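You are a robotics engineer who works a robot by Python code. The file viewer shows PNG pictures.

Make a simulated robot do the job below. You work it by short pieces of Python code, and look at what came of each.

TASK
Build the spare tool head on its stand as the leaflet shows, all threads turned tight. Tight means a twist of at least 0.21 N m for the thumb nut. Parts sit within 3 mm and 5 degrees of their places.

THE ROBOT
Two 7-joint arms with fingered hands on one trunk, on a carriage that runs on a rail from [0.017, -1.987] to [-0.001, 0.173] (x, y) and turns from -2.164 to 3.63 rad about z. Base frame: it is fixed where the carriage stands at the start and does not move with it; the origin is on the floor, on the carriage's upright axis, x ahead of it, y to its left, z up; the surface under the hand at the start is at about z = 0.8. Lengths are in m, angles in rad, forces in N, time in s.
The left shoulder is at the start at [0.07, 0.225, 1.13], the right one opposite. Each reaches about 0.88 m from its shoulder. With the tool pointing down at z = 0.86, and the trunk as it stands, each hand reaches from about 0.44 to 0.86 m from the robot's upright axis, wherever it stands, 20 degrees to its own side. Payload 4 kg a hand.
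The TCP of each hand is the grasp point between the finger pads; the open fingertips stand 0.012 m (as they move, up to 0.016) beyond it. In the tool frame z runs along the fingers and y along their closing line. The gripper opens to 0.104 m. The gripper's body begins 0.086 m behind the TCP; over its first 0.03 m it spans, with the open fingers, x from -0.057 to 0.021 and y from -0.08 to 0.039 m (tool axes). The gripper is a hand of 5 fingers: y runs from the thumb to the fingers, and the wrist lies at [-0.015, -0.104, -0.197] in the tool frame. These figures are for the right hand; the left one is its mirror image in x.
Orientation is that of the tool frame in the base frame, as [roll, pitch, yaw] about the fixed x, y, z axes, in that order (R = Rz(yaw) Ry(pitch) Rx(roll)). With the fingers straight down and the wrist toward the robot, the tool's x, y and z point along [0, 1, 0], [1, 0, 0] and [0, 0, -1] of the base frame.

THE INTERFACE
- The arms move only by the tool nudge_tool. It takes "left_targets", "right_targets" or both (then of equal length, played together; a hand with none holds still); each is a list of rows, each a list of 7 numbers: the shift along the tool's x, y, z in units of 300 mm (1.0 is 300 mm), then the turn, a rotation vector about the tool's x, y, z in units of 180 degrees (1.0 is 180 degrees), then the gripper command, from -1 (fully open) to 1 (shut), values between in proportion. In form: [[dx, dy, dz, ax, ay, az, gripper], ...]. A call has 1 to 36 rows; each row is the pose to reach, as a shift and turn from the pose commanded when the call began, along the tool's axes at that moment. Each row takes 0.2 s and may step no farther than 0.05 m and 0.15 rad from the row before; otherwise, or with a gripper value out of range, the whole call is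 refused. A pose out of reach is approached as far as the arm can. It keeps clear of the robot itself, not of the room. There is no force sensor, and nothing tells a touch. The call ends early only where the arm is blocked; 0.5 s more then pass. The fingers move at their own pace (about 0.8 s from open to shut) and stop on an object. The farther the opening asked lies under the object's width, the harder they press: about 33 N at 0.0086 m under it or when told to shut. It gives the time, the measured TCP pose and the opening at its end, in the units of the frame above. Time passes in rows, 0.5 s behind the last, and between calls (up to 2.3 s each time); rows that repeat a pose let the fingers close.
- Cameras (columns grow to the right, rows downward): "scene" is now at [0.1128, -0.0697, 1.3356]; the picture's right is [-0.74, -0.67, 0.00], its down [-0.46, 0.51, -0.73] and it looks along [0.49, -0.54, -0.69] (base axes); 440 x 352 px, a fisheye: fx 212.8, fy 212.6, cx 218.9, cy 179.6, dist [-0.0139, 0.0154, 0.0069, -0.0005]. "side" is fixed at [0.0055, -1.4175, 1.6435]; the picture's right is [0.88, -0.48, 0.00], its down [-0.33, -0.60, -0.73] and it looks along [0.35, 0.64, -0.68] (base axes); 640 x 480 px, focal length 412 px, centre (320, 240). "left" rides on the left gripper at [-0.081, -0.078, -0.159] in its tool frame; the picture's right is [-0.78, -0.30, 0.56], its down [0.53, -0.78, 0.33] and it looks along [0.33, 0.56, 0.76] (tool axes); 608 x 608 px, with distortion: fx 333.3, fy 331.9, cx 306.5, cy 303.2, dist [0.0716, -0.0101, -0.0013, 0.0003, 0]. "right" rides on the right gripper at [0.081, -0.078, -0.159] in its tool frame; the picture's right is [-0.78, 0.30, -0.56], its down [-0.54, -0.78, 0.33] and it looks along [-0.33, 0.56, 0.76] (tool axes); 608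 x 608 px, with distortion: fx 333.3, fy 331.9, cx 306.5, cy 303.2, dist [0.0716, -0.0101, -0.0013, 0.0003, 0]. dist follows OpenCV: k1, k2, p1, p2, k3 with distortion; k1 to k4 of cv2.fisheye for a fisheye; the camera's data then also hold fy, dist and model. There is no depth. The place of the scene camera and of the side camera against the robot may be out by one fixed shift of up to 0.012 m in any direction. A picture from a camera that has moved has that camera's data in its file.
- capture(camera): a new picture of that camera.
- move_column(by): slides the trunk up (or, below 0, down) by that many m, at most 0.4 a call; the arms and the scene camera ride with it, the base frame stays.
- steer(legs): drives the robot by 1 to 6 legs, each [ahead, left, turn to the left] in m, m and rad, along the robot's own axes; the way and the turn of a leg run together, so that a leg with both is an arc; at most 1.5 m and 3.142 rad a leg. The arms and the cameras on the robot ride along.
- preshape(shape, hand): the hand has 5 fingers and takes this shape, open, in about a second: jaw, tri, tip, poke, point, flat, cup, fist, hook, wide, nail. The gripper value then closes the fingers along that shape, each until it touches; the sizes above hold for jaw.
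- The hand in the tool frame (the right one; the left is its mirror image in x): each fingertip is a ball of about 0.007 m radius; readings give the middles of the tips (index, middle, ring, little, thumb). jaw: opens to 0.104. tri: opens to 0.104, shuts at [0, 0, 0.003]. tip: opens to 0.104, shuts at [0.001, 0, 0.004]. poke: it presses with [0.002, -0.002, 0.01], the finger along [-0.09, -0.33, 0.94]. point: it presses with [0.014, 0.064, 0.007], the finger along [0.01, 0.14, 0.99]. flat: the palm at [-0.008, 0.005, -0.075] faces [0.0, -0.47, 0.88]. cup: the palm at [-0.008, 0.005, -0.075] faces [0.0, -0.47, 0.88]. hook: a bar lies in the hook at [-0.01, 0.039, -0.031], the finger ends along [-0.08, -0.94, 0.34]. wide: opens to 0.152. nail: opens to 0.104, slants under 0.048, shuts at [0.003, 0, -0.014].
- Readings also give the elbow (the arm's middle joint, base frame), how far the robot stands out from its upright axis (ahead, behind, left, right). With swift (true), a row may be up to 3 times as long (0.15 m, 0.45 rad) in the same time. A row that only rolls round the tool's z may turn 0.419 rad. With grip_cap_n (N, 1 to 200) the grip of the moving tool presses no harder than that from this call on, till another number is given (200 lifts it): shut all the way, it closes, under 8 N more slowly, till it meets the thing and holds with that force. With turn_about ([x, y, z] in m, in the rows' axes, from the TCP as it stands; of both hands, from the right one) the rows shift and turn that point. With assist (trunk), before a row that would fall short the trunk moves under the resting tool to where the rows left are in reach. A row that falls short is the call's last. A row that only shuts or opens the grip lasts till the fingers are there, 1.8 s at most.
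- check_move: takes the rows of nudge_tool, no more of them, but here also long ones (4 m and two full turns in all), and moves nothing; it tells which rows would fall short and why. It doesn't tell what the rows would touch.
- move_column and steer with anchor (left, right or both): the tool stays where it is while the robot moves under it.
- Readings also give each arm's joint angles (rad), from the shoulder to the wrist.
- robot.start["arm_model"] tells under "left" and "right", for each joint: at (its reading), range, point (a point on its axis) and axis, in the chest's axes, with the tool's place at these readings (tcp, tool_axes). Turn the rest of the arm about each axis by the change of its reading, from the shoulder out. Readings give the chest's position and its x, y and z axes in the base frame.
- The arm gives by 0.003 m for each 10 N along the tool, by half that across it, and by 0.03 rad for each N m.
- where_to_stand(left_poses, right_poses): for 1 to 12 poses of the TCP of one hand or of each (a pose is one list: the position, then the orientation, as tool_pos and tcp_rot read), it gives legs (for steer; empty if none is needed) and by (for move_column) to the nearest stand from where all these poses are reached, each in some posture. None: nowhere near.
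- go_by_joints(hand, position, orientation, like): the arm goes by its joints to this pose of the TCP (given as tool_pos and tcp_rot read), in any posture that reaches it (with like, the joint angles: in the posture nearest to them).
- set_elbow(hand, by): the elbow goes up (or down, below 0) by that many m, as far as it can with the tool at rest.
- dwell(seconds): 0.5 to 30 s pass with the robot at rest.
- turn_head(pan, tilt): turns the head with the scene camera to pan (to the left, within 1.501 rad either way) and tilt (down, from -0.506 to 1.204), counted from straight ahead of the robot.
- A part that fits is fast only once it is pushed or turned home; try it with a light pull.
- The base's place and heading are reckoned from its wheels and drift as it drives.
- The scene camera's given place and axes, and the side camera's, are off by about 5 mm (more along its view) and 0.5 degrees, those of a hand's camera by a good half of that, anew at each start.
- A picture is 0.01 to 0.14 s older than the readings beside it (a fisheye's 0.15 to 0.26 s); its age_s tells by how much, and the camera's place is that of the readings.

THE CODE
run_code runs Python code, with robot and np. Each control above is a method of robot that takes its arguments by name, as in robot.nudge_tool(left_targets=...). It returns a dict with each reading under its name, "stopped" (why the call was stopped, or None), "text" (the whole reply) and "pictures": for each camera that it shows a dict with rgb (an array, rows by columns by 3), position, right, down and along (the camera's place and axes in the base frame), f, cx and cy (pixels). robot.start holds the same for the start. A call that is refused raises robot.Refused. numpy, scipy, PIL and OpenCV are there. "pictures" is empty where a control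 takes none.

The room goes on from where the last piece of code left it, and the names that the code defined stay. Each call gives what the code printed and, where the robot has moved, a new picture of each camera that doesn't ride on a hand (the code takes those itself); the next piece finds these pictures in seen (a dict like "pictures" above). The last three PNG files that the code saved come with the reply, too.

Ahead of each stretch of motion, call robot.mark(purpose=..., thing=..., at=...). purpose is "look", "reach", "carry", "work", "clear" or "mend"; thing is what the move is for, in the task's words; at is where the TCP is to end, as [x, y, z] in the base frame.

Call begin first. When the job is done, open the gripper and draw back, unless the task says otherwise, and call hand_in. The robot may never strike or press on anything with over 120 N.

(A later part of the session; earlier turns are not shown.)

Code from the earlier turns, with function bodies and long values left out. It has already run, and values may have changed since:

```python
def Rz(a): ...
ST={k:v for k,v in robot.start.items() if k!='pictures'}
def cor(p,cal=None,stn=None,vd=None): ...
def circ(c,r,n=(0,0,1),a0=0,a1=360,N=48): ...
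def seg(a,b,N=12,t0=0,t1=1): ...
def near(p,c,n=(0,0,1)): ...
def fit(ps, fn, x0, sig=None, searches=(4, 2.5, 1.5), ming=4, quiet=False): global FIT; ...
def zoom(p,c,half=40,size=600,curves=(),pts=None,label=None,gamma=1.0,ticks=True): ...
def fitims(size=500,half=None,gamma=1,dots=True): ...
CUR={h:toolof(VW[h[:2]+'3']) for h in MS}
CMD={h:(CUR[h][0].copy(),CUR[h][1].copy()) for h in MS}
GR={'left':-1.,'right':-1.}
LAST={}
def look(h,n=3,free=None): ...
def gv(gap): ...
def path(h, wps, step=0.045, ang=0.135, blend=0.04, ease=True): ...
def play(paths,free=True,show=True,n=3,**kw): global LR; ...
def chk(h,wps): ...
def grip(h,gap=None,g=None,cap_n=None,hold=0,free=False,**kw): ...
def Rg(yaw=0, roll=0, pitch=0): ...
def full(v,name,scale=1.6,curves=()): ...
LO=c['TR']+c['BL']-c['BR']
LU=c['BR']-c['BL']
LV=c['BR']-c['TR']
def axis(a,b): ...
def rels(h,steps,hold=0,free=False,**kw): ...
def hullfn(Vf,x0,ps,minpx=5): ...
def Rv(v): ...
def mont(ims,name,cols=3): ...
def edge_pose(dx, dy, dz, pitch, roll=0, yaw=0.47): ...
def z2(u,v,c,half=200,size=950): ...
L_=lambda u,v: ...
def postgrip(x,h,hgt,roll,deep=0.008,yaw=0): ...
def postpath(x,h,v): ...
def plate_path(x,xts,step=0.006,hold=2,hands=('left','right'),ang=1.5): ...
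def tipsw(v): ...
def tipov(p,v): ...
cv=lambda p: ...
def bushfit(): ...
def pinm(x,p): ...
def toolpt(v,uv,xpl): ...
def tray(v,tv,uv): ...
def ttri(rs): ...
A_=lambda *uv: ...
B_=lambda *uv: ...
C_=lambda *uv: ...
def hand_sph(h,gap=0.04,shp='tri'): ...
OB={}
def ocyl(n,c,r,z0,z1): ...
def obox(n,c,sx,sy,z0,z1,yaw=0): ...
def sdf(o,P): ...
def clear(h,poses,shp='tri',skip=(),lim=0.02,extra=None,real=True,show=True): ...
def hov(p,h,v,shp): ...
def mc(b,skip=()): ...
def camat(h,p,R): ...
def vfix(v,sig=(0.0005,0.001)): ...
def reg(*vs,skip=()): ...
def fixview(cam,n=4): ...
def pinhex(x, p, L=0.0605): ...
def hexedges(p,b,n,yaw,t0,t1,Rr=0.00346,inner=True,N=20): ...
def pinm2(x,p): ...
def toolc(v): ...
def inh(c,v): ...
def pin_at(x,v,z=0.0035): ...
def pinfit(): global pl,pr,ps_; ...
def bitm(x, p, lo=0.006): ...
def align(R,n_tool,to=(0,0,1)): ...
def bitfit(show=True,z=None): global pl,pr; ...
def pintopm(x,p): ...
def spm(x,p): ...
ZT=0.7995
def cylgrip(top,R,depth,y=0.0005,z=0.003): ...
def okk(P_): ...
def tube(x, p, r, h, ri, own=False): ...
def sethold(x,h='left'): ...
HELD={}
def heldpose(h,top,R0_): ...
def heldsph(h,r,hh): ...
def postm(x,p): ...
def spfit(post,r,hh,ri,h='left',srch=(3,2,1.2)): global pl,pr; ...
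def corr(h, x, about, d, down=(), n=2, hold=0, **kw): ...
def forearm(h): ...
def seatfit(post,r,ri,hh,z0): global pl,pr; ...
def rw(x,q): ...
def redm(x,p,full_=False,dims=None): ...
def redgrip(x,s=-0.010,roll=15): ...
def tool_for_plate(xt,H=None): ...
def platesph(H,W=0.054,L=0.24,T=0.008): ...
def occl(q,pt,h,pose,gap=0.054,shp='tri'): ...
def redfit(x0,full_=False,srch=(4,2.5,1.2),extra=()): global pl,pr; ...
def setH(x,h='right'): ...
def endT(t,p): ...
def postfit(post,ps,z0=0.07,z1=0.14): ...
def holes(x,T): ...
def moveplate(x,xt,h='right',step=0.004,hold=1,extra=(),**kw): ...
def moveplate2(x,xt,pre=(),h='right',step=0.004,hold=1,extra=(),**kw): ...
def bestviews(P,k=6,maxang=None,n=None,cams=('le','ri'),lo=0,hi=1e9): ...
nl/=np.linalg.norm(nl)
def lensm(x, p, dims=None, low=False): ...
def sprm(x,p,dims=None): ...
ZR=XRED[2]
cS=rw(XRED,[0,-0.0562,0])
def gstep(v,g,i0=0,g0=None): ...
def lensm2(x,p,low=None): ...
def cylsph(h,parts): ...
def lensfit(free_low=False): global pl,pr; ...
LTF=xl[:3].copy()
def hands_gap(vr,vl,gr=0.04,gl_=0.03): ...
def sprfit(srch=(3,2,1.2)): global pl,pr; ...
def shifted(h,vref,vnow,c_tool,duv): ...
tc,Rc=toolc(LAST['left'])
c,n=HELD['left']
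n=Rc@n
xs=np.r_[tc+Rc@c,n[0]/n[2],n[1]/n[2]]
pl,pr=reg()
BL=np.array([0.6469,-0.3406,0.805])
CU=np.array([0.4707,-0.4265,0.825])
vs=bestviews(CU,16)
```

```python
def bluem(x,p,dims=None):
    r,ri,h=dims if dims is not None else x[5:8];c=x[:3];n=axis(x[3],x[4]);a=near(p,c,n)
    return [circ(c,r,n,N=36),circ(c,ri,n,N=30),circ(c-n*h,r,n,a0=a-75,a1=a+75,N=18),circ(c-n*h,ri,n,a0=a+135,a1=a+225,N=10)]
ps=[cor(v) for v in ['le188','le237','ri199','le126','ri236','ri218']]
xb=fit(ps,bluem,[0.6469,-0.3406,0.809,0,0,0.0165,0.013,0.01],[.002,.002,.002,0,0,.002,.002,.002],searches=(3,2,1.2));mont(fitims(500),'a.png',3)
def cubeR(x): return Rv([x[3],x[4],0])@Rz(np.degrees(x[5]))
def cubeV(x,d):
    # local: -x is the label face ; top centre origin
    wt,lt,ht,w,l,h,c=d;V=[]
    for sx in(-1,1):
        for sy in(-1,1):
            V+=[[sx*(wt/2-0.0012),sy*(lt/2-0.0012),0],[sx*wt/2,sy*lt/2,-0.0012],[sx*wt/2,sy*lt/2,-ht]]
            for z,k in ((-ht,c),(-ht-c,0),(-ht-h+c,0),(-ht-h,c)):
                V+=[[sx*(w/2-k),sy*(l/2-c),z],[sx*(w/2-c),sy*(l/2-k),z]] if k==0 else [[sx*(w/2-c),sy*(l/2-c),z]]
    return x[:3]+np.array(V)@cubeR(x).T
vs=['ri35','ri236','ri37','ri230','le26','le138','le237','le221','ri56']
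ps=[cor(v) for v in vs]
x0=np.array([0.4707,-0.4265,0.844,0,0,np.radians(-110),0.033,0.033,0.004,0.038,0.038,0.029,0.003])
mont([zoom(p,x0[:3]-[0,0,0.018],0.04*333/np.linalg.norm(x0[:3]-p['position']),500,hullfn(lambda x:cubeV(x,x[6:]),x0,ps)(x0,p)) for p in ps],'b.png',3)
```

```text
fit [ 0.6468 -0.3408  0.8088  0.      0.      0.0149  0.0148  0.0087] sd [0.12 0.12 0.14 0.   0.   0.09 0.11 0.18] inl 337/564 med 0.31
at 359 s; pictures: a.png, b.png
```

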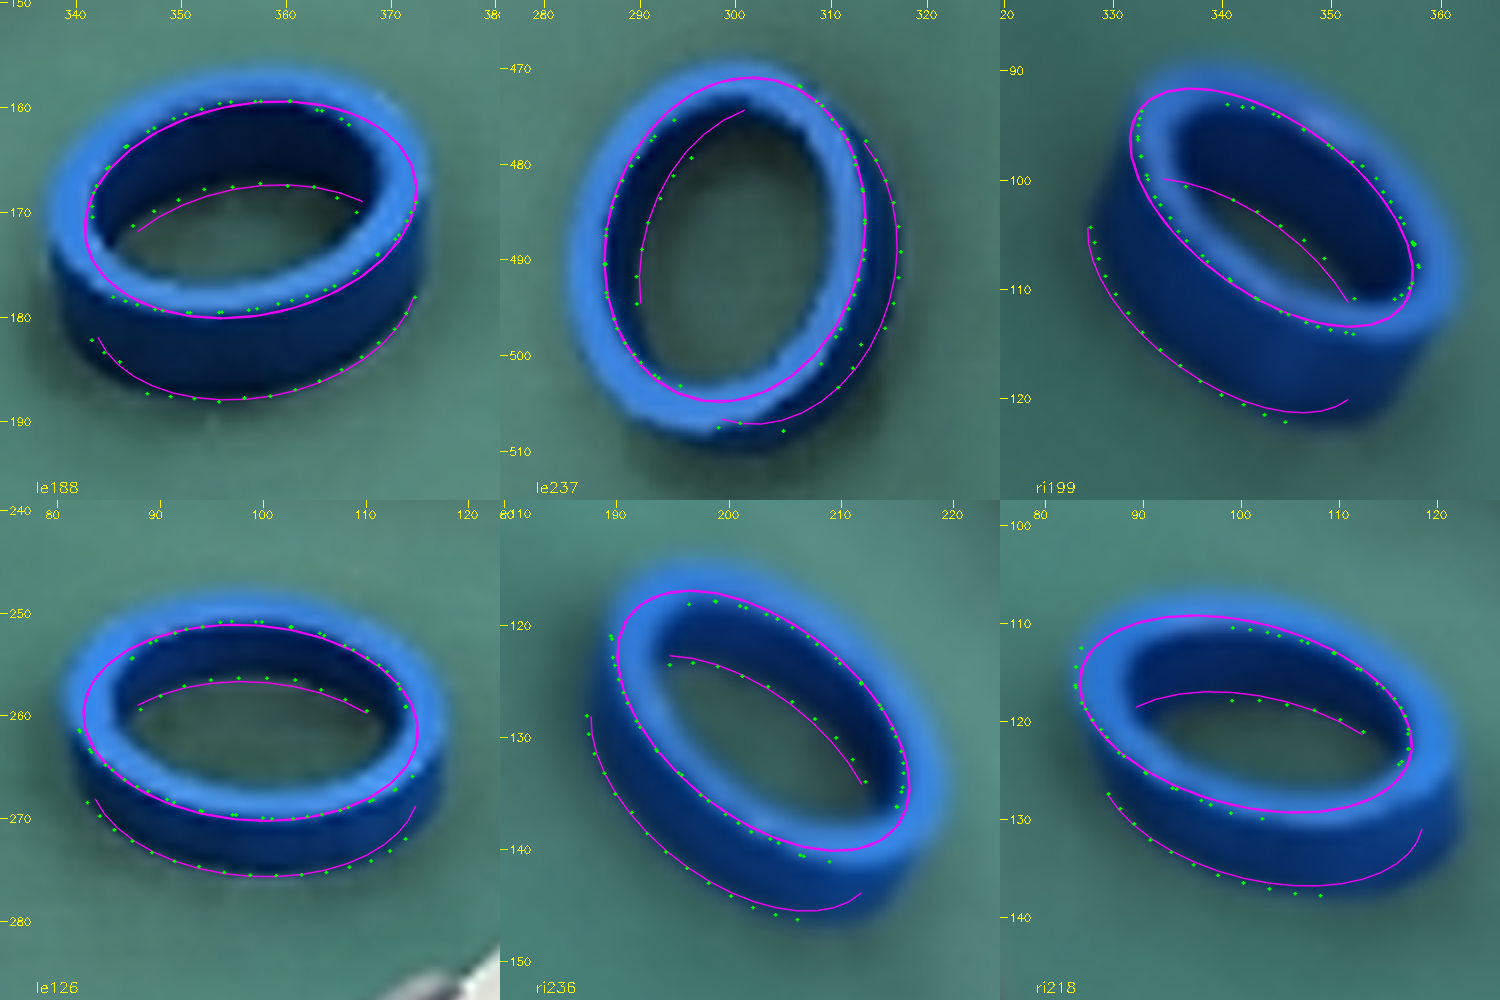

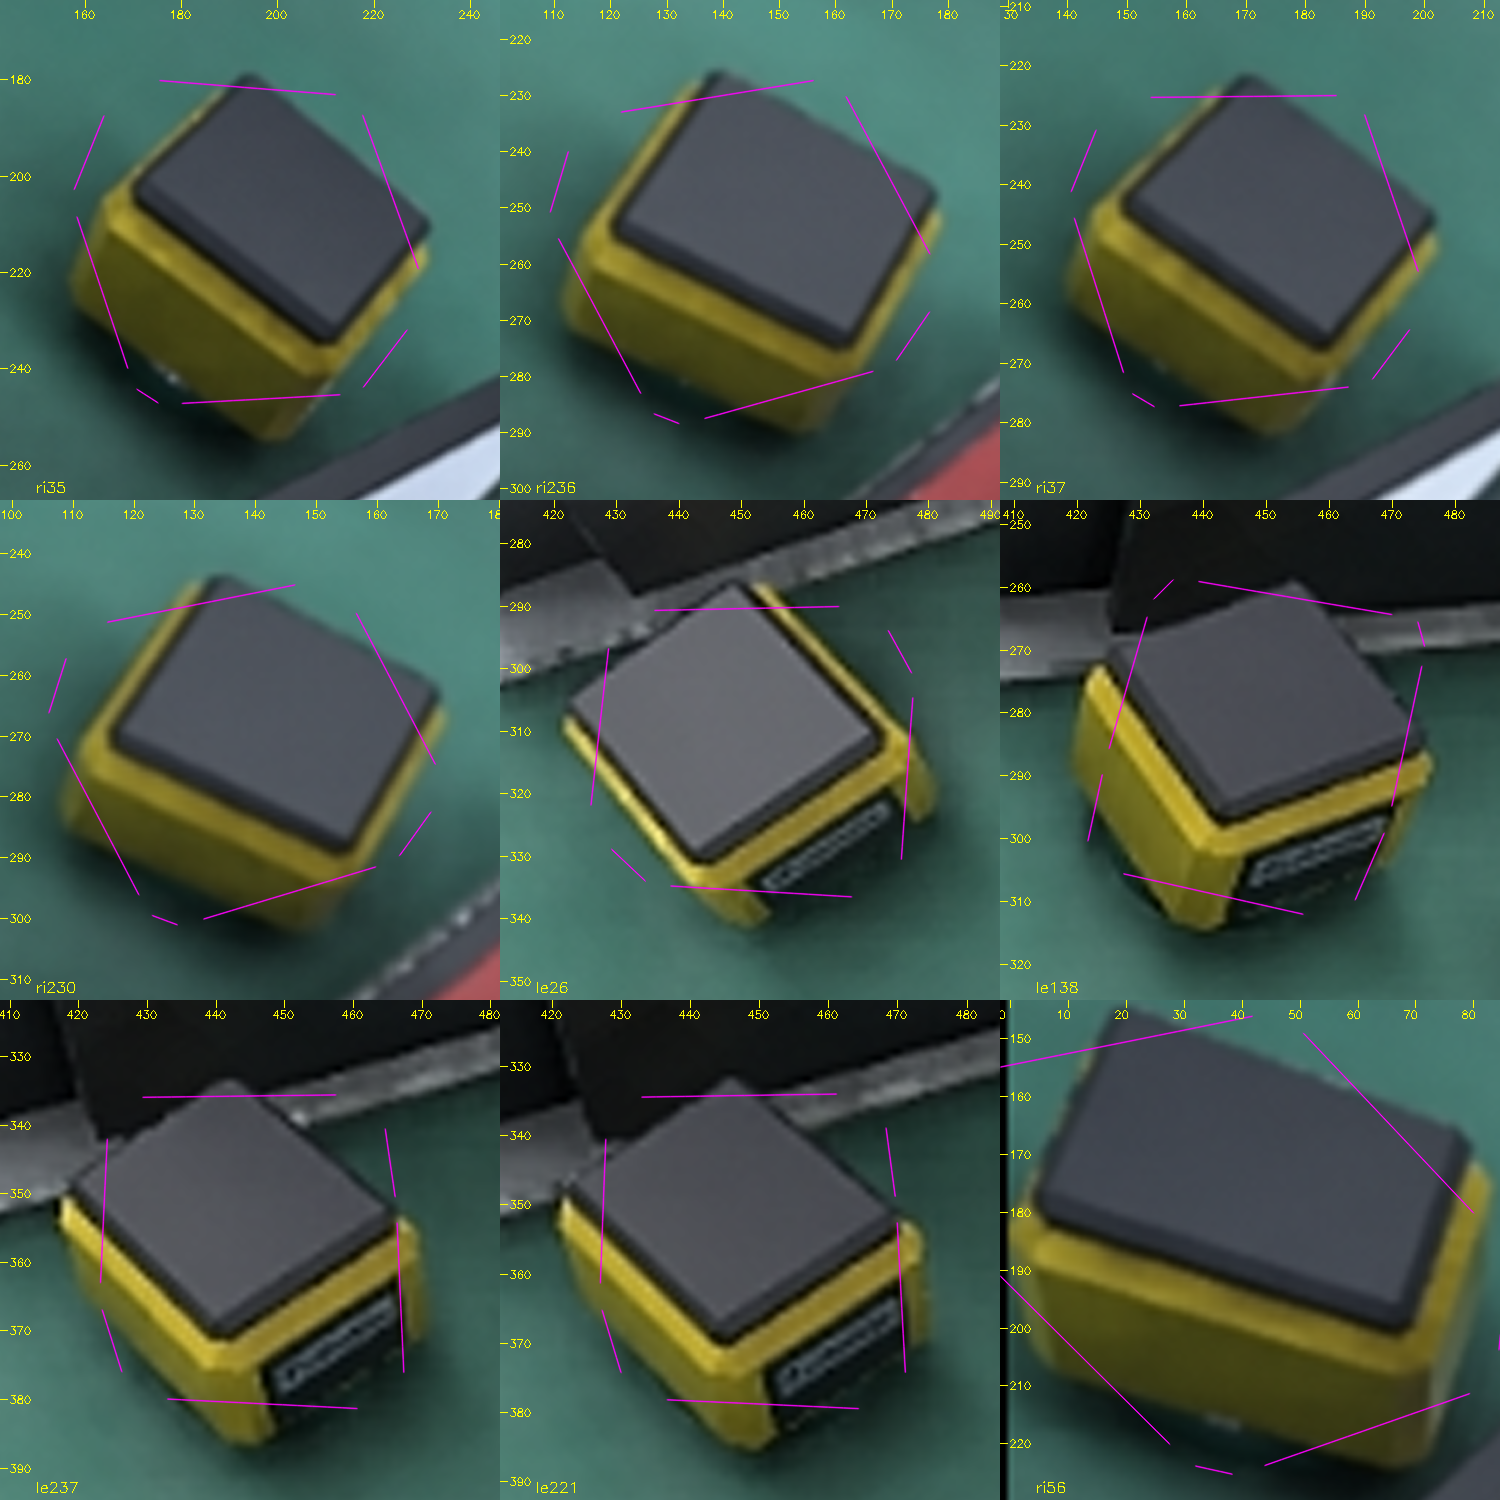

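```python
ps=[cor(v) for v in ['le188','le237','ri199','le126','ri236','ri218']]
xb=fit(ps,bluem,[0.6478,-0.3405,0.8088,0,0,0.0168,0.013,0.009],[.002,.002,.002,0,0,.001,.001,.002],searches=(1.3,1.1,1.0));mont(fitims(500),'a.png',3)
vs=['ri35','ri236','ri37','ri230','le26','le138','le237','le221','ri56']
ps=[cor(v) for v in vs]
x0=np.array([0.4707,-0.4265,0.844,0,0,np.radians(-70),0.034,0.034,0.004,0.038,0.038,0.029,0.003])
def cubem(x,p,d=None,sides=True):
    wt,lt,ht,w,l,h,c=d if d is not None else x[6:13];R=cubeR(x);W=lambda q:x[:3]+np.asarray(q)@R.T;v=R.T@(p['position']-x[:3]);o=[]
    for ax in (0,1):
        for s in(-1,1):
            def E(a,b,z,k=0.12): 
                q0=[s*a,-b,z] if ax==0 else [-b,s*a,z];q1=[s*a,b,z] if ax==0 else [b,s*a,z];return seg(W(q0),W(q1),10,k,1-k)
            ha,hb=((wt/2,lt/2) if ax==0 else (lt/2,wt/2));Ha,Hb=((w/2,l/2) if ax==0 else (l/2,w/2))
            vis=VIS.setdefault((p['name'],ax,s),s*v[ax]/np.linalg.norm(v))
            if vis>0.15:
                o.append(E(ha,hb,-ht))
                if not(ax==0 and s==-1): o.append(E(Ha,Hb-c,-ht-h+c))
            elif vis<-0.3: o.append(E(ha,hb,-0.0008))
    return o
VIS={}
xc=fit(ps,cubem,x0,[.002,.002,.002,0,0,.1,.002,.002,.002,.002,.002,.003,0],searches=(4,2.5,1.2),ming=5);print(np.degrees(xc[5]))
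mont([zoom(p,xc[:3]-[0,0,0.018],0.04*333/np.linalg.norm(xc[:3]-p['position']),500,cubem(xc,p)+[(q,1) for q in hullfn(lambda x:cubeV(x,x[6:]),xc,ps,2)(xc,p)]) for p in ps],'b.png',3)
```

```text
fit [ 0.6486 -0.3409  0.8096  0.      0.      0.017   0.0129  0.0089] sd [0.11 0.08 0.12 0.   0.   0.08 0.09 0.16] inl 456/564 med 0.23
fit [ 0.4719 -0.4267  0.8393  0.      0.     -1.2105  0.0352  0.0333  0.0005  0.0352  0.0372  0.0293  0.003 ] sd [0.12 0.13 0.35 0.   0.   6.66 0.47 0.52 0.92 0.56 0.76 0.93 0.  ] inl 253/320 med 0.19
-69.35635378235813
at 359 s; pictures: a.png, b.png
```

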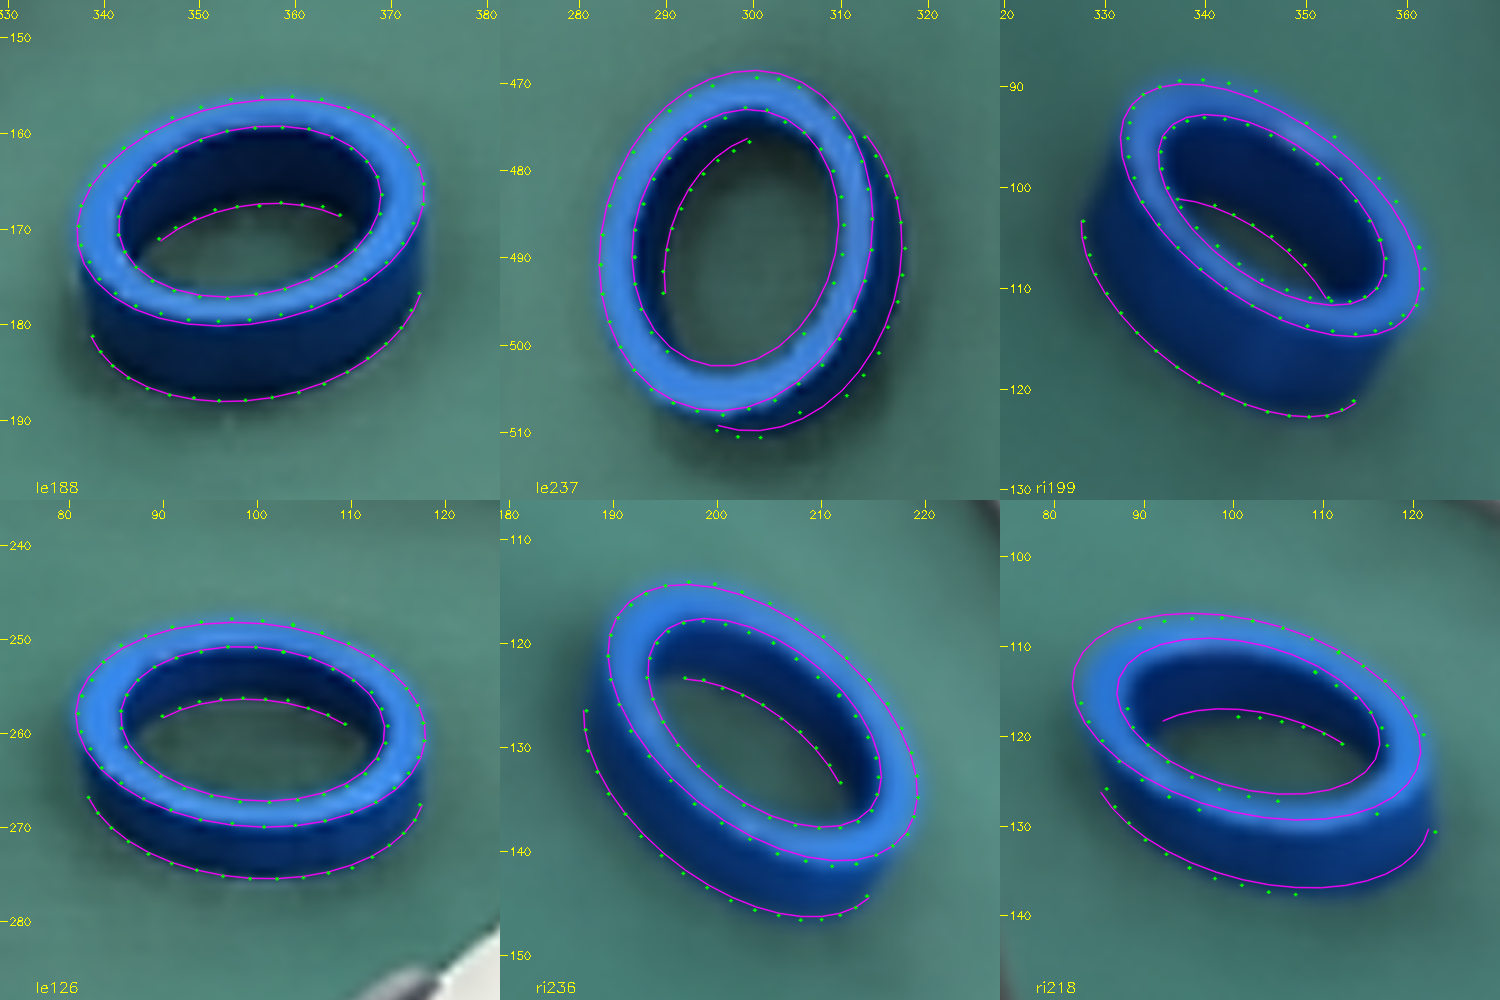

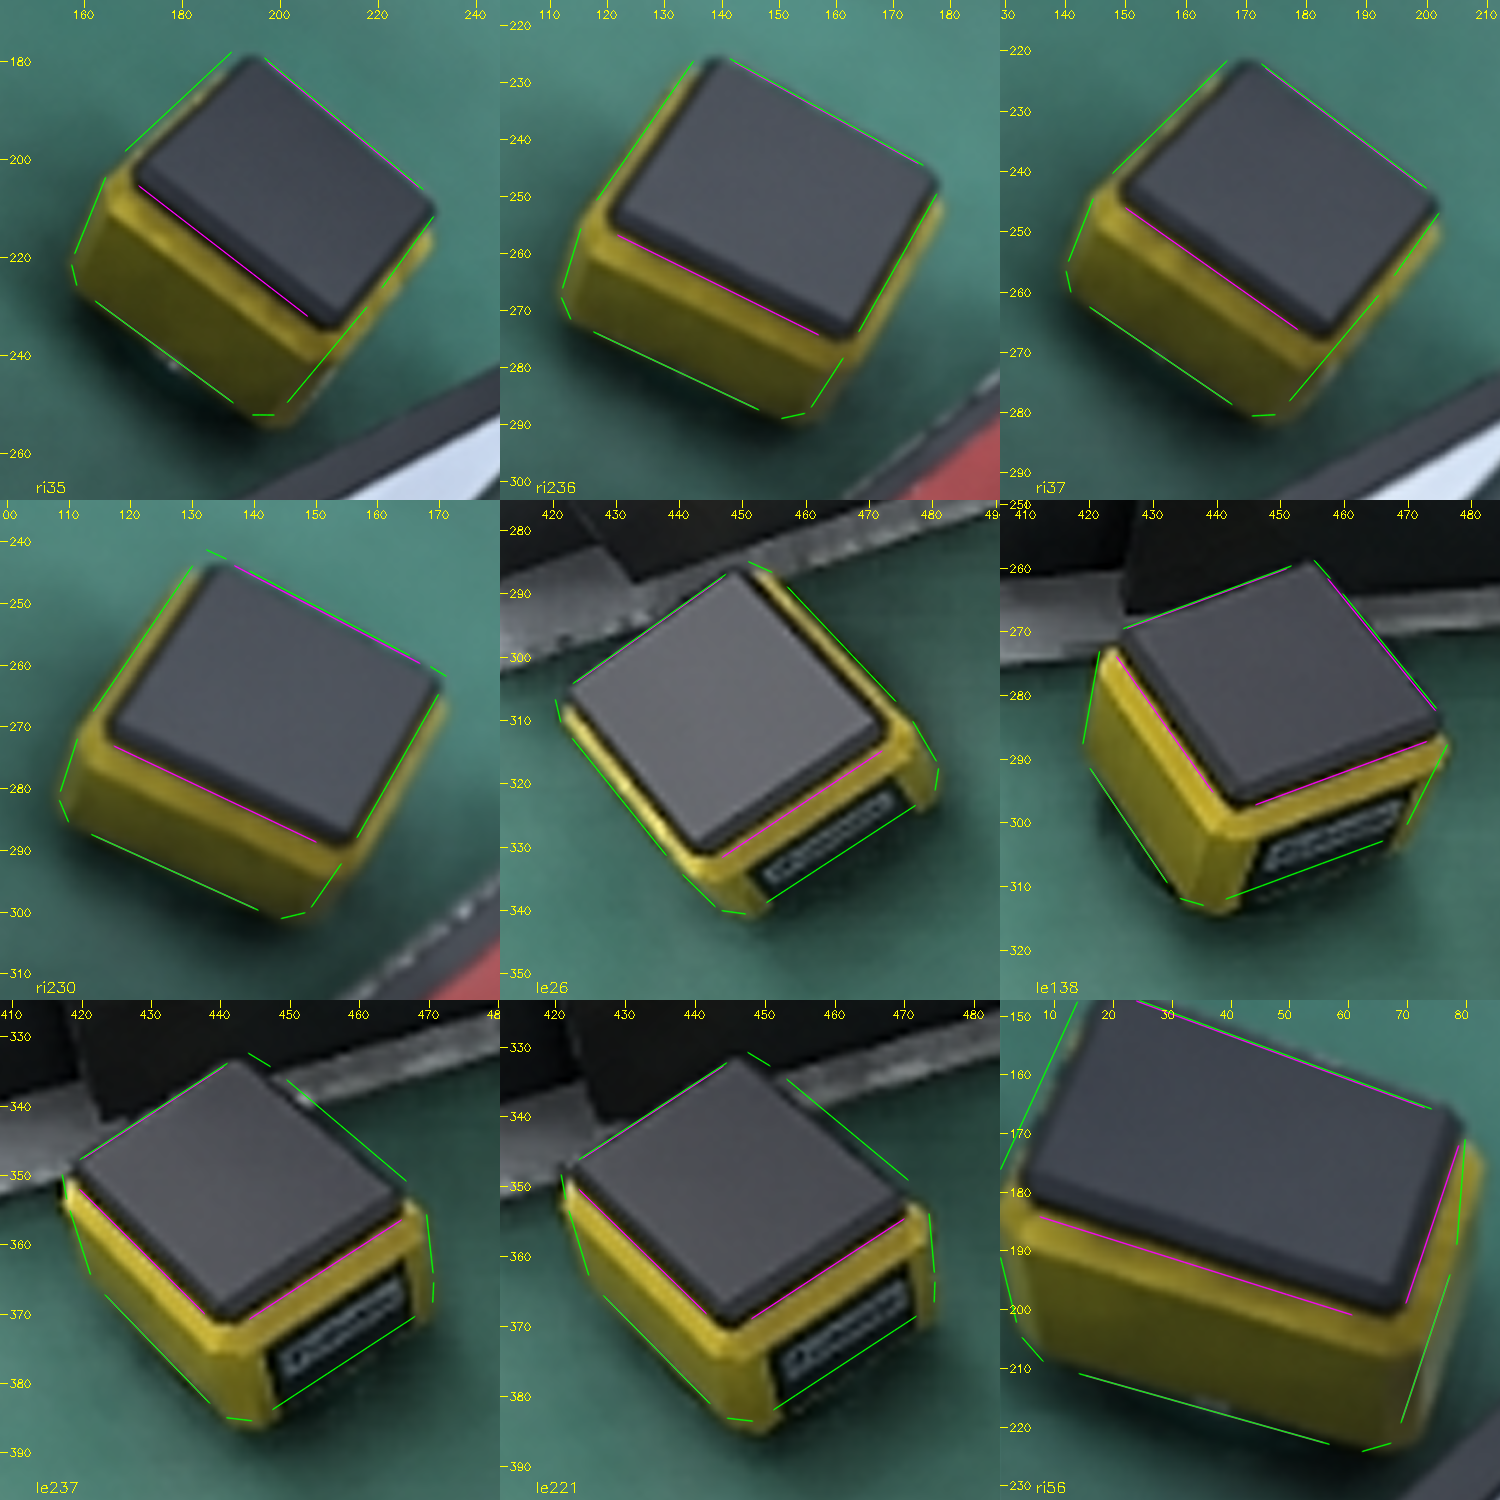

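```python
BT=np.array([0.6486,-0.3409,0.8090]);BD=(0.017,0.0129,0.009)
print({k:OB[k] for k in ['base','foot','supL','supR','leaflet','leaflet2','leaflet3','blue']})
def mn(h,poses,skip=(),shp='tri',lim=0.04,k=3):
    b=clear(h,poses,shp,skip,lim,show=False);return [(n,round(float(v[0])*1000,1),v[1]) for n,v in sorted(b.items(),key=lambda t:t[1][0])[:k]]
zb=LTF[2]-0.0179
for yaw in (-130,-110,-90,-75,-60,-45,-30,-15,0,20):
    R=Rg(yaw,0,0);p=np.r_[LTF[:2],zb+0.0075+0.0035];print(yaw,mn('left',[(p+[0,0,z],R,gv(g)) for z in (0,0.02,0.04) for g in (0.028,0.044)],skip=('lens','stub','red')))
CT=np.array([0.4719,-0.4267,0.8415])
print('cube')
for roll in (-15,0,10,20):
    R=Rg(-69.4,roll,0);p=CT-[0,0,0.012]-R@[0,0,0.003];R2=Rg(0.4,roll,0);p2=np.r_[LTF[:2],zb+0.009+0.042-0.012]-R2@[0,0,0.003]
    print(roll,mn('left',[(p+[0,0,z],R,gv(0.046)) for z in (0,0.02,0.04,0.07,0.1,0.14)],skip=('cube',)),'|',mn('left',[(p2+[0,0,z],R2,gv(0.046)) for z in (0,0.02,0.04)],skip=('lens','stub','red')))
```

```text
{'base': ('b', array([ 0.4439, -0.5964]), array([0.06  , 0.1222]), np.float64(0.8507806306186164), np.float64(0.8577806306186164), 0.45), 'foot': ('b', array([ 0.4439, -0.5964]), array([0.0701, 0.136 ]), 0.7995, 0.8055, 0.45), 'supL': ('b', array([ 0.4431, -0.4904]), array([0.067, 0.024]), 0.7995, np.float64(0.8567806306186164), 0.45), 'supR': ('b', array([ 0.4448, -0.7024]), array([0.067, 0.024]), 0.7995, np.float64(0.8567806306186164), 0.45), 'leaflet': ('b', array([ 0.8 , -0.21]), array([0.1 , 0.22]), 0.798, 0.86, 0), 'leaflet2': ('b', array([ 0.83, -0.21]), array([0.085, 0.22 ]), 0.798, 0.92, 0), 'leaflet3': ('b', array([ 0.86, -0.21]), array([0.075, 0.22 ]), 0.798, 1.06, 0), 'blue': ('c', array([ 0.6469, -0.3406]), 0.0165, 0.7995, 0.81)}
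-130 [('postL', 17.2, 'thumb'), ('blkL', 38.5, 'thumb')]
-110 [('postL', 5.6, 'thumb'), ('blkL', 33.0, 'thumb')]
-90 [('postL', 1.7, 'thumb'), ('blkL', 31.0, 'thumb')]
-75 [('postL', 6.5, 'thumb'), ('blkL', 32.1, 'thumb')]
-60 [('postL', 14.8, 'thumb'), ('blkL', 35.4, 'thumb')]
-45 [('postL', 24.4, 'thumb')]
-30 [('postL', 19.3, 'little')]
-15 [('postL', 12.6, 'little')]
0 [('postL', 8.2, 'little')]
20 [('postL', -1.2, 'little')]
cube
-15 [('supL', -6.0, 'index'), ('base', 1.6, 'index'), ('peg', 14.1, 'thumb')] | [('postL', -3.0, 'little')]
0 [('supL', -8.7, 'index'), ('base', -1.2, 'index'), ('red', 9.0, 'index')] | [('postL', 9.5, 'little')]
10 [('supL', -10.2, 'index'), ('base', -3.3, 'index'), ('red', 1.7, 'index')] | [('postL', 19.9, 'little')]
20 [('supL', -11.6, 'index'), ('base', -5.9, 'index'), ('red', -3.7, 'index')] | [('postL', 30.2, 'little')]
at 359 s; pictures: none, as the robot has not moved
```

```python
for roll in (10,20,25,30,35):
    R=Rg(-159.4,roll,0);p=CT-[0,0,0.015]-R@[0,0,0.003];R2=Rg(-89.6,roll,0);p2=np.r_[LTF[:2],zb+0.009+0.042-0.015]-R2@[0,0,0.003]
    print(roll,mn('left',[(p+[0,0,z],R,gv(0.048)) for z in (0,0.02,0.04,0.07,0.1,0.14)],skip=('cube',),k=4),'|',mn('left',[(p2+[0,0,z],R2,gv(0.048)) for z in (0,0.02,0.04)],skip=('lens','stub','red')))
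roll=25;R=Rg(-159.4,roll,0);p=CT-[0,0,0.015]-R@[0,0,0.003];R2=Rg(-89.6,roll,0);p2=np.r_[LTF[:2],zb+0.009+0.042-0.015]-R2@[0,0,0.003]
chk('left',[([0.45,-0.55,1.07],Rg(-40,0,0)),([0.48,-0.40,1.06],Rg(-110,15,0)),(p+[0,0,0.12],R),(p,R),(p+[0,0,0.2],R),(p2+[0,0,0.1],R2),(p2,R2)])
for yaw in (0,-20,-40):
    R=Rg(yaw,0,0);p=np.r_[BT[:2],ZT+0.0075+0.0035];print(yaw,mn('left',[(p+[0,0,z],R,gv(0.046)) for z in (0,0.03,0.08)],skip=('blue','table')))
    chk('left',[([0.45,-0.55,1.07],Rg(-30,0,0)),(p+[0,0,0.1],R),(p,R)])
```

```text
10 [('red', -4.3, 'little'), ('supL', 6.1, 'ring'), ('base', 10.4, 'little'), ('blkL', 14.4, 'little')] | [('postL', 6.5, 'thumb')]
20 [('red', 4.7, 'little'), ('supL', 13.4, 'ring'), ('peg', 14.4, 'index'), ('table', 16.0, 'index')] | [('postL', 8.9, 'thumb')]
25 [('red', 8.7, 'little'), ('supL', 13.7, 'middle'), ('peg', 14.5, 'index'), ('table', 15.3, 'index')] | [('postL', 9.5, 'thumb')]
30 [('red', 13.4, 'little'), ('supL', 14.0, 'middle'), ('peg', 14.3, 'index'), ('table', 14.6, 'index')] | [('postL', 10.1, 'thumb')]
35 [('peg', 13.9, 'index'), ('table', 14.0, 'index'), ('supL', 14.3, 'middle'), ('red', 18.4, 'little')] | [('postL', 10.7, 'thumb')]
every row is in reach
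0 [('leaflet', 2.4, 'index')]
every row is in reach
-20 [('leaflet', 1.9, 'middle')]
every row is in reach
-40 [('leaflet', -7.3, 'little'), ('leaflet2', 36.3, 'little')]
every row is in reach
at 359 s; pictures: scene, side
```

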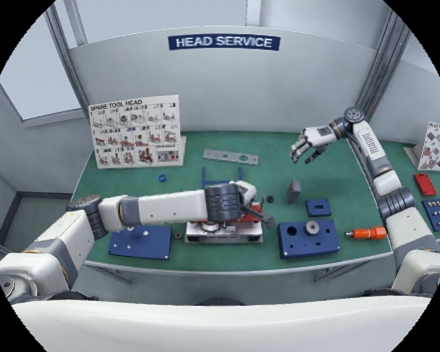

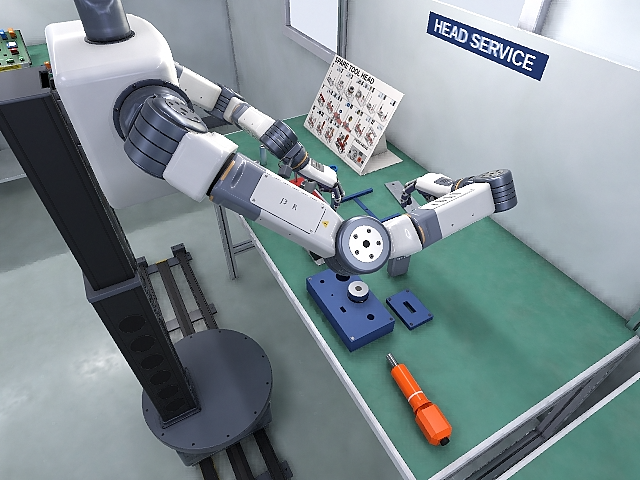

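```python
print(LO,LU,LV,LO+LV,LO+LV+LU,nl)
def leafd(h,poses,shp='tri'):
    n=nl*np.sign(-nl[0]);m=9
    for p,R,g in poses:
        C=hand_sph(h,(1-g)*0.052,shp);P=p+C[:,:3]@R.T;m=min(m,((P-LO)@n-C[:,3]).min())
    return round(m*1000,1)
for yaw in (0,-15,-30):
    R=Rg(yaw,0,0);p=np.r_[BT[:2],ZT+0.0075+0.0035];print(yaw,leafd('left',[(p+[0,0,z],R,gv(0.046)) for z in (0,0.03,0.08)]))
RB_=Rg(-15,0,-1.0);gb=np.r_[BT[:2],ZT+0.0078]-RB_@[0,0.0005,0.0036]
p0=CUR['left'][0]
vl=path('left',[(p0+[0,0.002,0.045],None,None,0.03),(np.array([0.52,-0.58,1.04]),Rg(-28,0,0),None),(gb+[-0.02,-0.02,0.14],RB_,None),(gb+[0,0,0.06],RB_,None),(gb+[0,0,0.022],RB_,None,0.03)],blend=0.05)
vl=gstep(vl,gv(0.048),5)
clear('left',vl,real=False,lim=0.03,skip=('leaflet',));print(leafd('left',vl),len(vl));okk({'left':vl})
```

```text
[0.8588 0.0001 1.0577] [ 0.0069 -0.4188  0.0057] [-0.1564 -0.0022 -0.2544] [ 0.7024 -0.0021  0.8033] [ 0.7093 -0.4209  0.809 ] [ 0.8518  0.0068 -0.5238]
0 17.2
-15 16.2
-30 16.9
left clear: {'spring': (np.float64(8.6), 'thumb', 0), 'blue': (np.float64(17.6), 'thumb', 13), 'red': (np.float64(20.4), 'thumb', 0), 'seat': (np.float64(20.6), 'thumb', 0), 'postR': (np.float64(20.8), 'index', 0), 'table': (np.float64(21.7), 'middle', 13), 'pin': (np.float64(22.5), 'thumb', 0)}
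26.6 14
every row is in reach
at 359 s; pictures: scene, side
```

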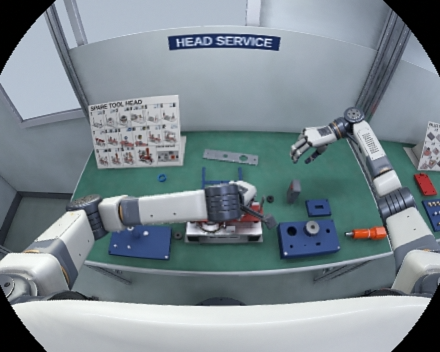

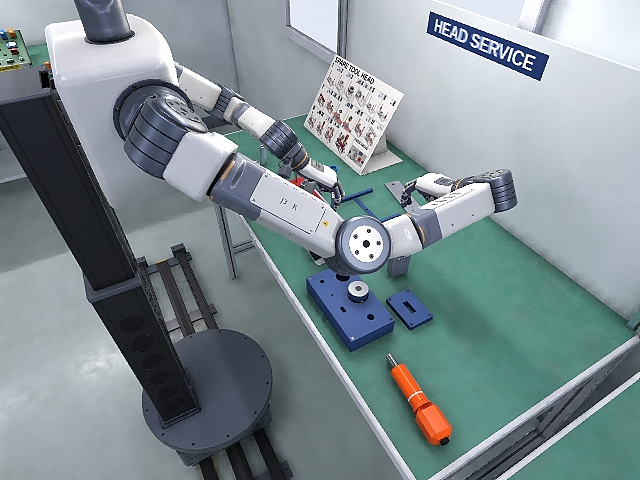

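```python
RB_=Rg(-15,0,1.2);gb=np.r_[BT[:2],ZT+0.0078]-RB_@[0,0.0005,0.0036]
vl=path('left',[(p0+[0,0.002,0.045],None,None,0.03),(np.array([0.52,-0.58,1.04]),Rg(-28,0,0),None),(gb+[-0.02,-0.02,0.14],RB_,None),(gb+[0,0,0.06],RB_,None),(gb+[0,0,0.018],RB_,None,0.03)],blend=0.05)
vl=gstep(vl,gv(0.048),5)
robot.mark(purpose="reach",thing="blue ring",at=[float(a) for a in gb])
play({'left':vl})
look('right');pl,pr=reg()
xb2=fit([pl],lambda x,p:bluem(x,p,BD),[*BT,0,0],[.002,.002,0,0,0],searches=(2.5,1.3,1.0));ims=fitims(700,half=70)
ims.append(zoom(pr,BT,40,700,bluem(xb2,pr,BD)+tipov(pr,LAST['left'])))
mont(ims,'a.png',2);full(pr,'b.png',2)
tc,Rc=toolc(LAST['left']);print(Rc.T@(xb2[:3]-tc)*1000,ST['left_fingertips'])
```

```text
left le247 t 362.0 p [ 0.6482 -0.3408  0.8292] rot [  0.06  -1.03 -14.98] meas-cmd [0.  0.9 1.1] [ 0.18 -0.12 -0.1 ] gap 0.0462 chest z 1.316
le247 1 lm, med 1.34 [0. 0. 0. 0. 0. 0.]
ri248 8 lm, med 0.35 [ 0.7 -0.6  0.1  0.5  0.9  0.2]
fit [ 0.6494 -0.3415  0.809   0.      0.    ] sd [0.09 0.09 0.   0.   0.  ] inl 82/94 med 0.16
[-0.3889  0.9321 20.2692] [[-0.0091, 0.0308, 0.0043], [0.0093, 0.031, 0.0044], [0.0247, -0.0074, -0.0566], [0.0357, -0.0071, -0.0619], [0.0, -0.0321, 0.003]]
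at 362 s; pictures: scene, side, a.png, b.png
```

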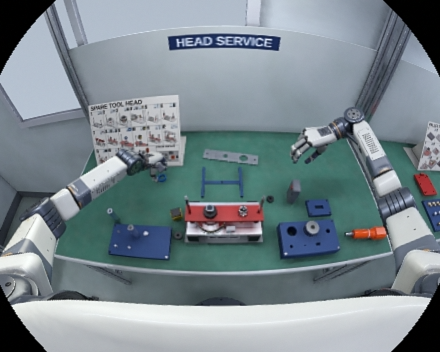

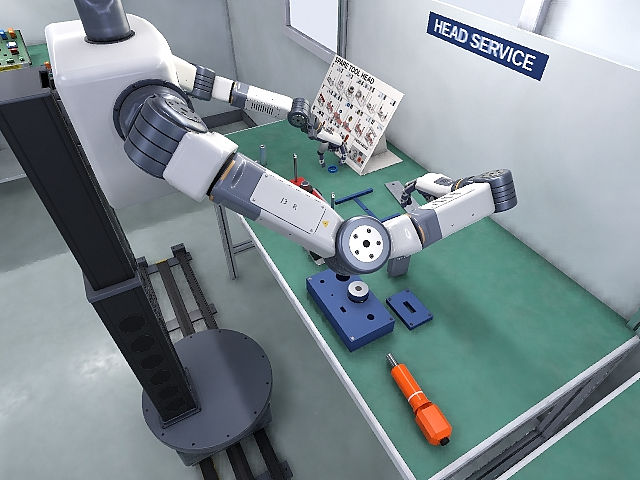

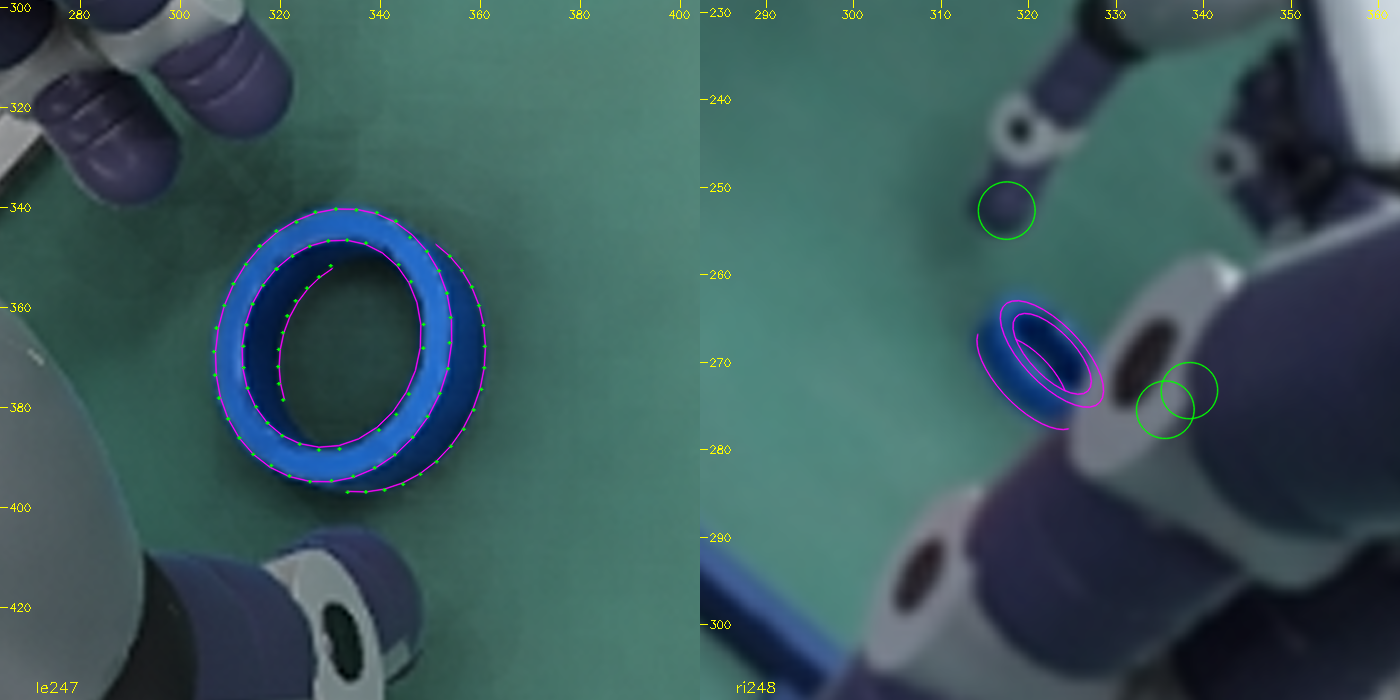

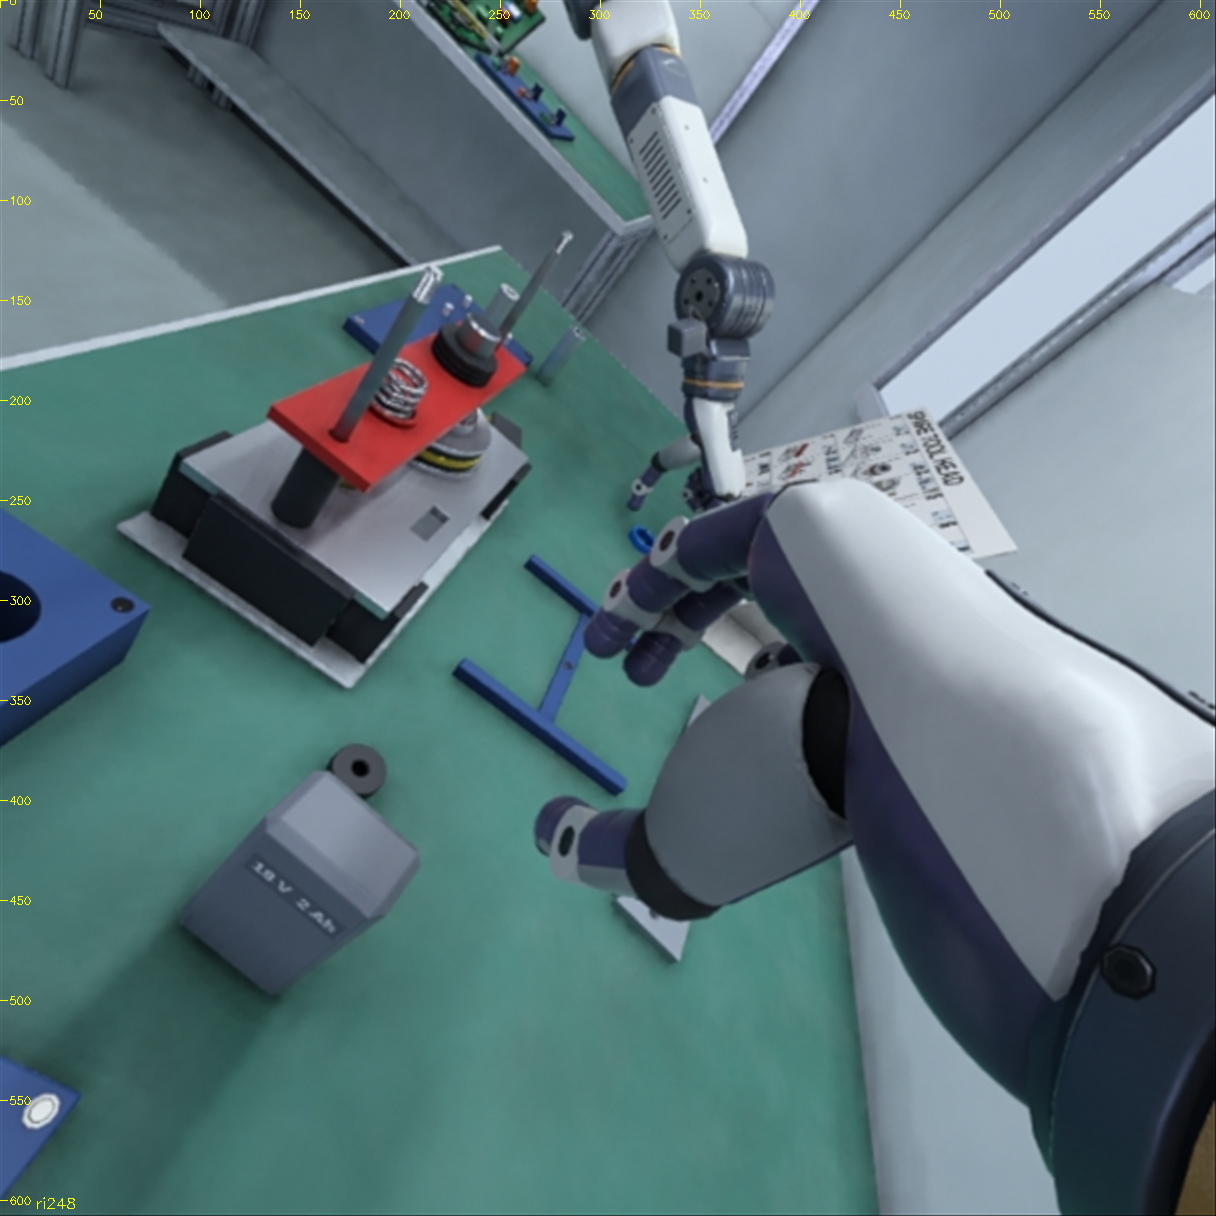

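```python
gb=np.r_[xb2[:2],ZT+0.0070]-RB_@[0,0.0005,0.0036];d=gb-toolc(LAST['left'])[0];print(d*1000)
rels('left',[((d[0],d[1],d[2]*0.5),2),((0,0,d[2]*0.5),3)],hold=0)
look('right');pl,pr=reg()
xb2=fit([pl],lambda x,p:bluem(x,p,BD),xb2,[.002,.002,0,0,0],searches=(2.5,1.3,1.0));ims=fitims(700,half=70)
ims.append(zoom(pr,BT,20,700,bluem(xb2,pr,BD)+tipov(pr,LAST['left'])))
mont(ims,'a.png',2)
tc,Rc=toolc(LAST['left']);print(Rc.T@(xb2[:3]-tc)*1000,ST['left_fingertips'],(tipsw(LAST['left'])[:,2]-ZT)*1000)
```

```text
[  0.6005  -0.5415 -19.1608]
left le249 t 363.5 p [ 0.6509 -0.339   0.8112] rot [ -0.    -1.02 -14.8 ] meas-cmd [2.1 3.3 2.2] [ 0.12 -0.1   0.09] gap 0.0462 chest z 1.316
le249 1 lm, med 1.65 [0. 0. 0. 0. 0. 0.]
ri250 9 lm, med 0.36 [ 0.7 -0.2 -0.3  0.6  0.  -0.5]
fit [ 0.6484 -0.341   0.809   0.      0.    ] sd [0.09 0.1  0.   0.   0.  ] inl 85/94 med 0.22
[-2.5622 -1.8707  2.1284] [[-0.0091, 0.0308, 0.0043], [0.0093, 0.031, 0.0044], [0.0247, -0.0074, -0.0566], [0.0357, -0.0071, -0.0619], [0.0, -0.0321, 0.003]] [7.9105 7.8134 8.0904]
at 364 s; pictures: scene, side, a.png
```

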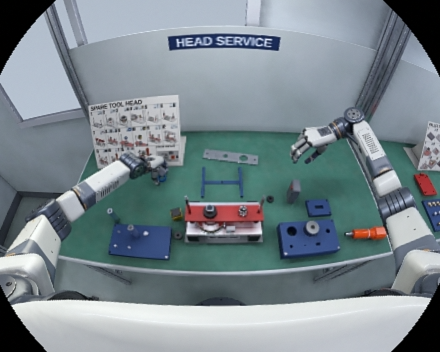

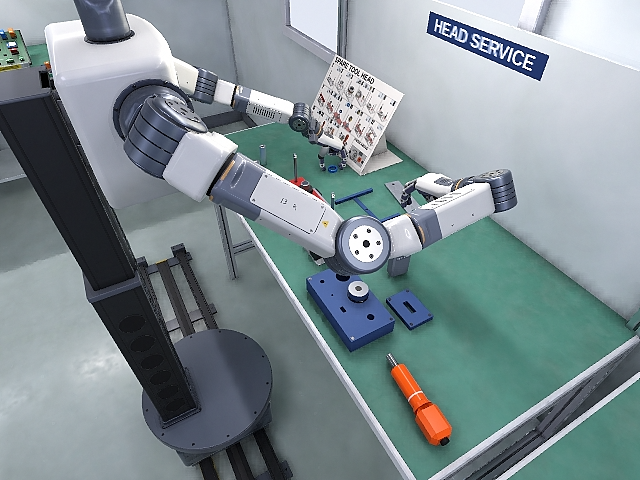

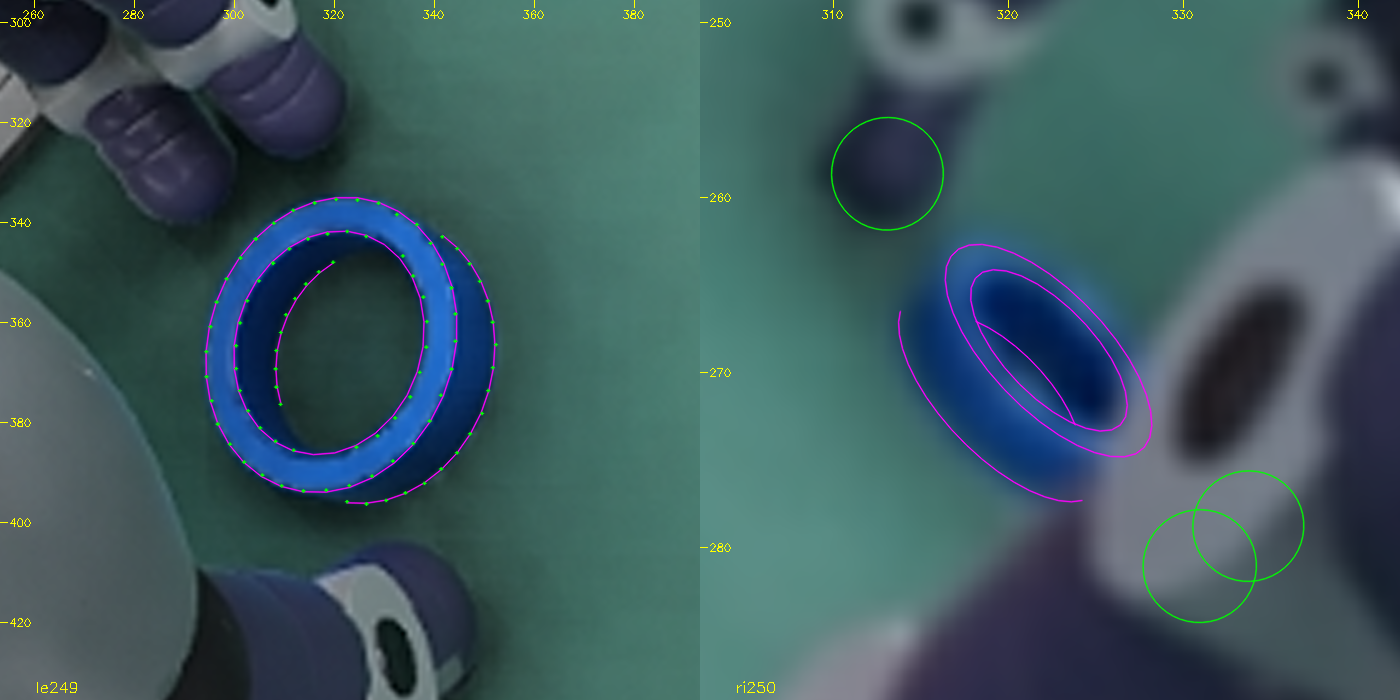

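```python
d=Rc@np.array([-0.0020,-0.0019,0]);d[2]=-0.0012
p,R=CMD['left']
play({'left':[(p+d,R,GR['left']),(p+d,R,GR['left']),(p+d,R,1.0)]},free=False,grip_cap_n=8)
look('right');pl,pr=reg()
xb2=fit([pl],lambda x,p:bluem(x,p,BD),xb2,[.002,.002,0.0003,0.02,0.02],searches=(3,1.3,1.0));ims=fitims(700,half=70)
ims.append(zoom(pr,BT,20,700,bluem(xb2,pr,BD)+tipov(pr,LAST['left'])))
mont(ims,'a.png',2)
tc,Rc=toolc(LAST['left']);print(Rc.T@(xb2[:3]-tc)*1000,ST['left_fingertips'],(tipsw(LAST['left'])[:,2]-ZT)*1000)
```

```text
left le251 t 365.3 p [ 0.6479 -0.3403  0.8123] rot [  0.16  -0.94 -14.93] meas-cmd [1.4 3.4 4.5] [ 0.3  -0.06 -0.04] gap 0.0258 chest z 1.316
le251 1 lm, med 1.50 [0. 0. 0. 0. 0. 0.]
ri252 9 lm, med 0.38 [ 0.7 -0.2 -0.3  0.6  0.1 -0.5]
fit [ 0.6483 -0.3414  0.809   0.0026  0.0006] sd [ 0.3   0.21  0.29 17.03 15.86] inl 19/94 med 0.30
[-0.9826  0.5864  3.2967] [[-0.0087, 0.0159, 0.004], [0.0088, 0.0159, 0.0044], [0.0247, -0.0074, -0.0566], [0.0357, -0.0071, -0.0619], [0.0, -0.0272, 0.0023]] [ 9.0038  8.6542 10.0248]
at 365 s; pictures: scene, side, a.png
```

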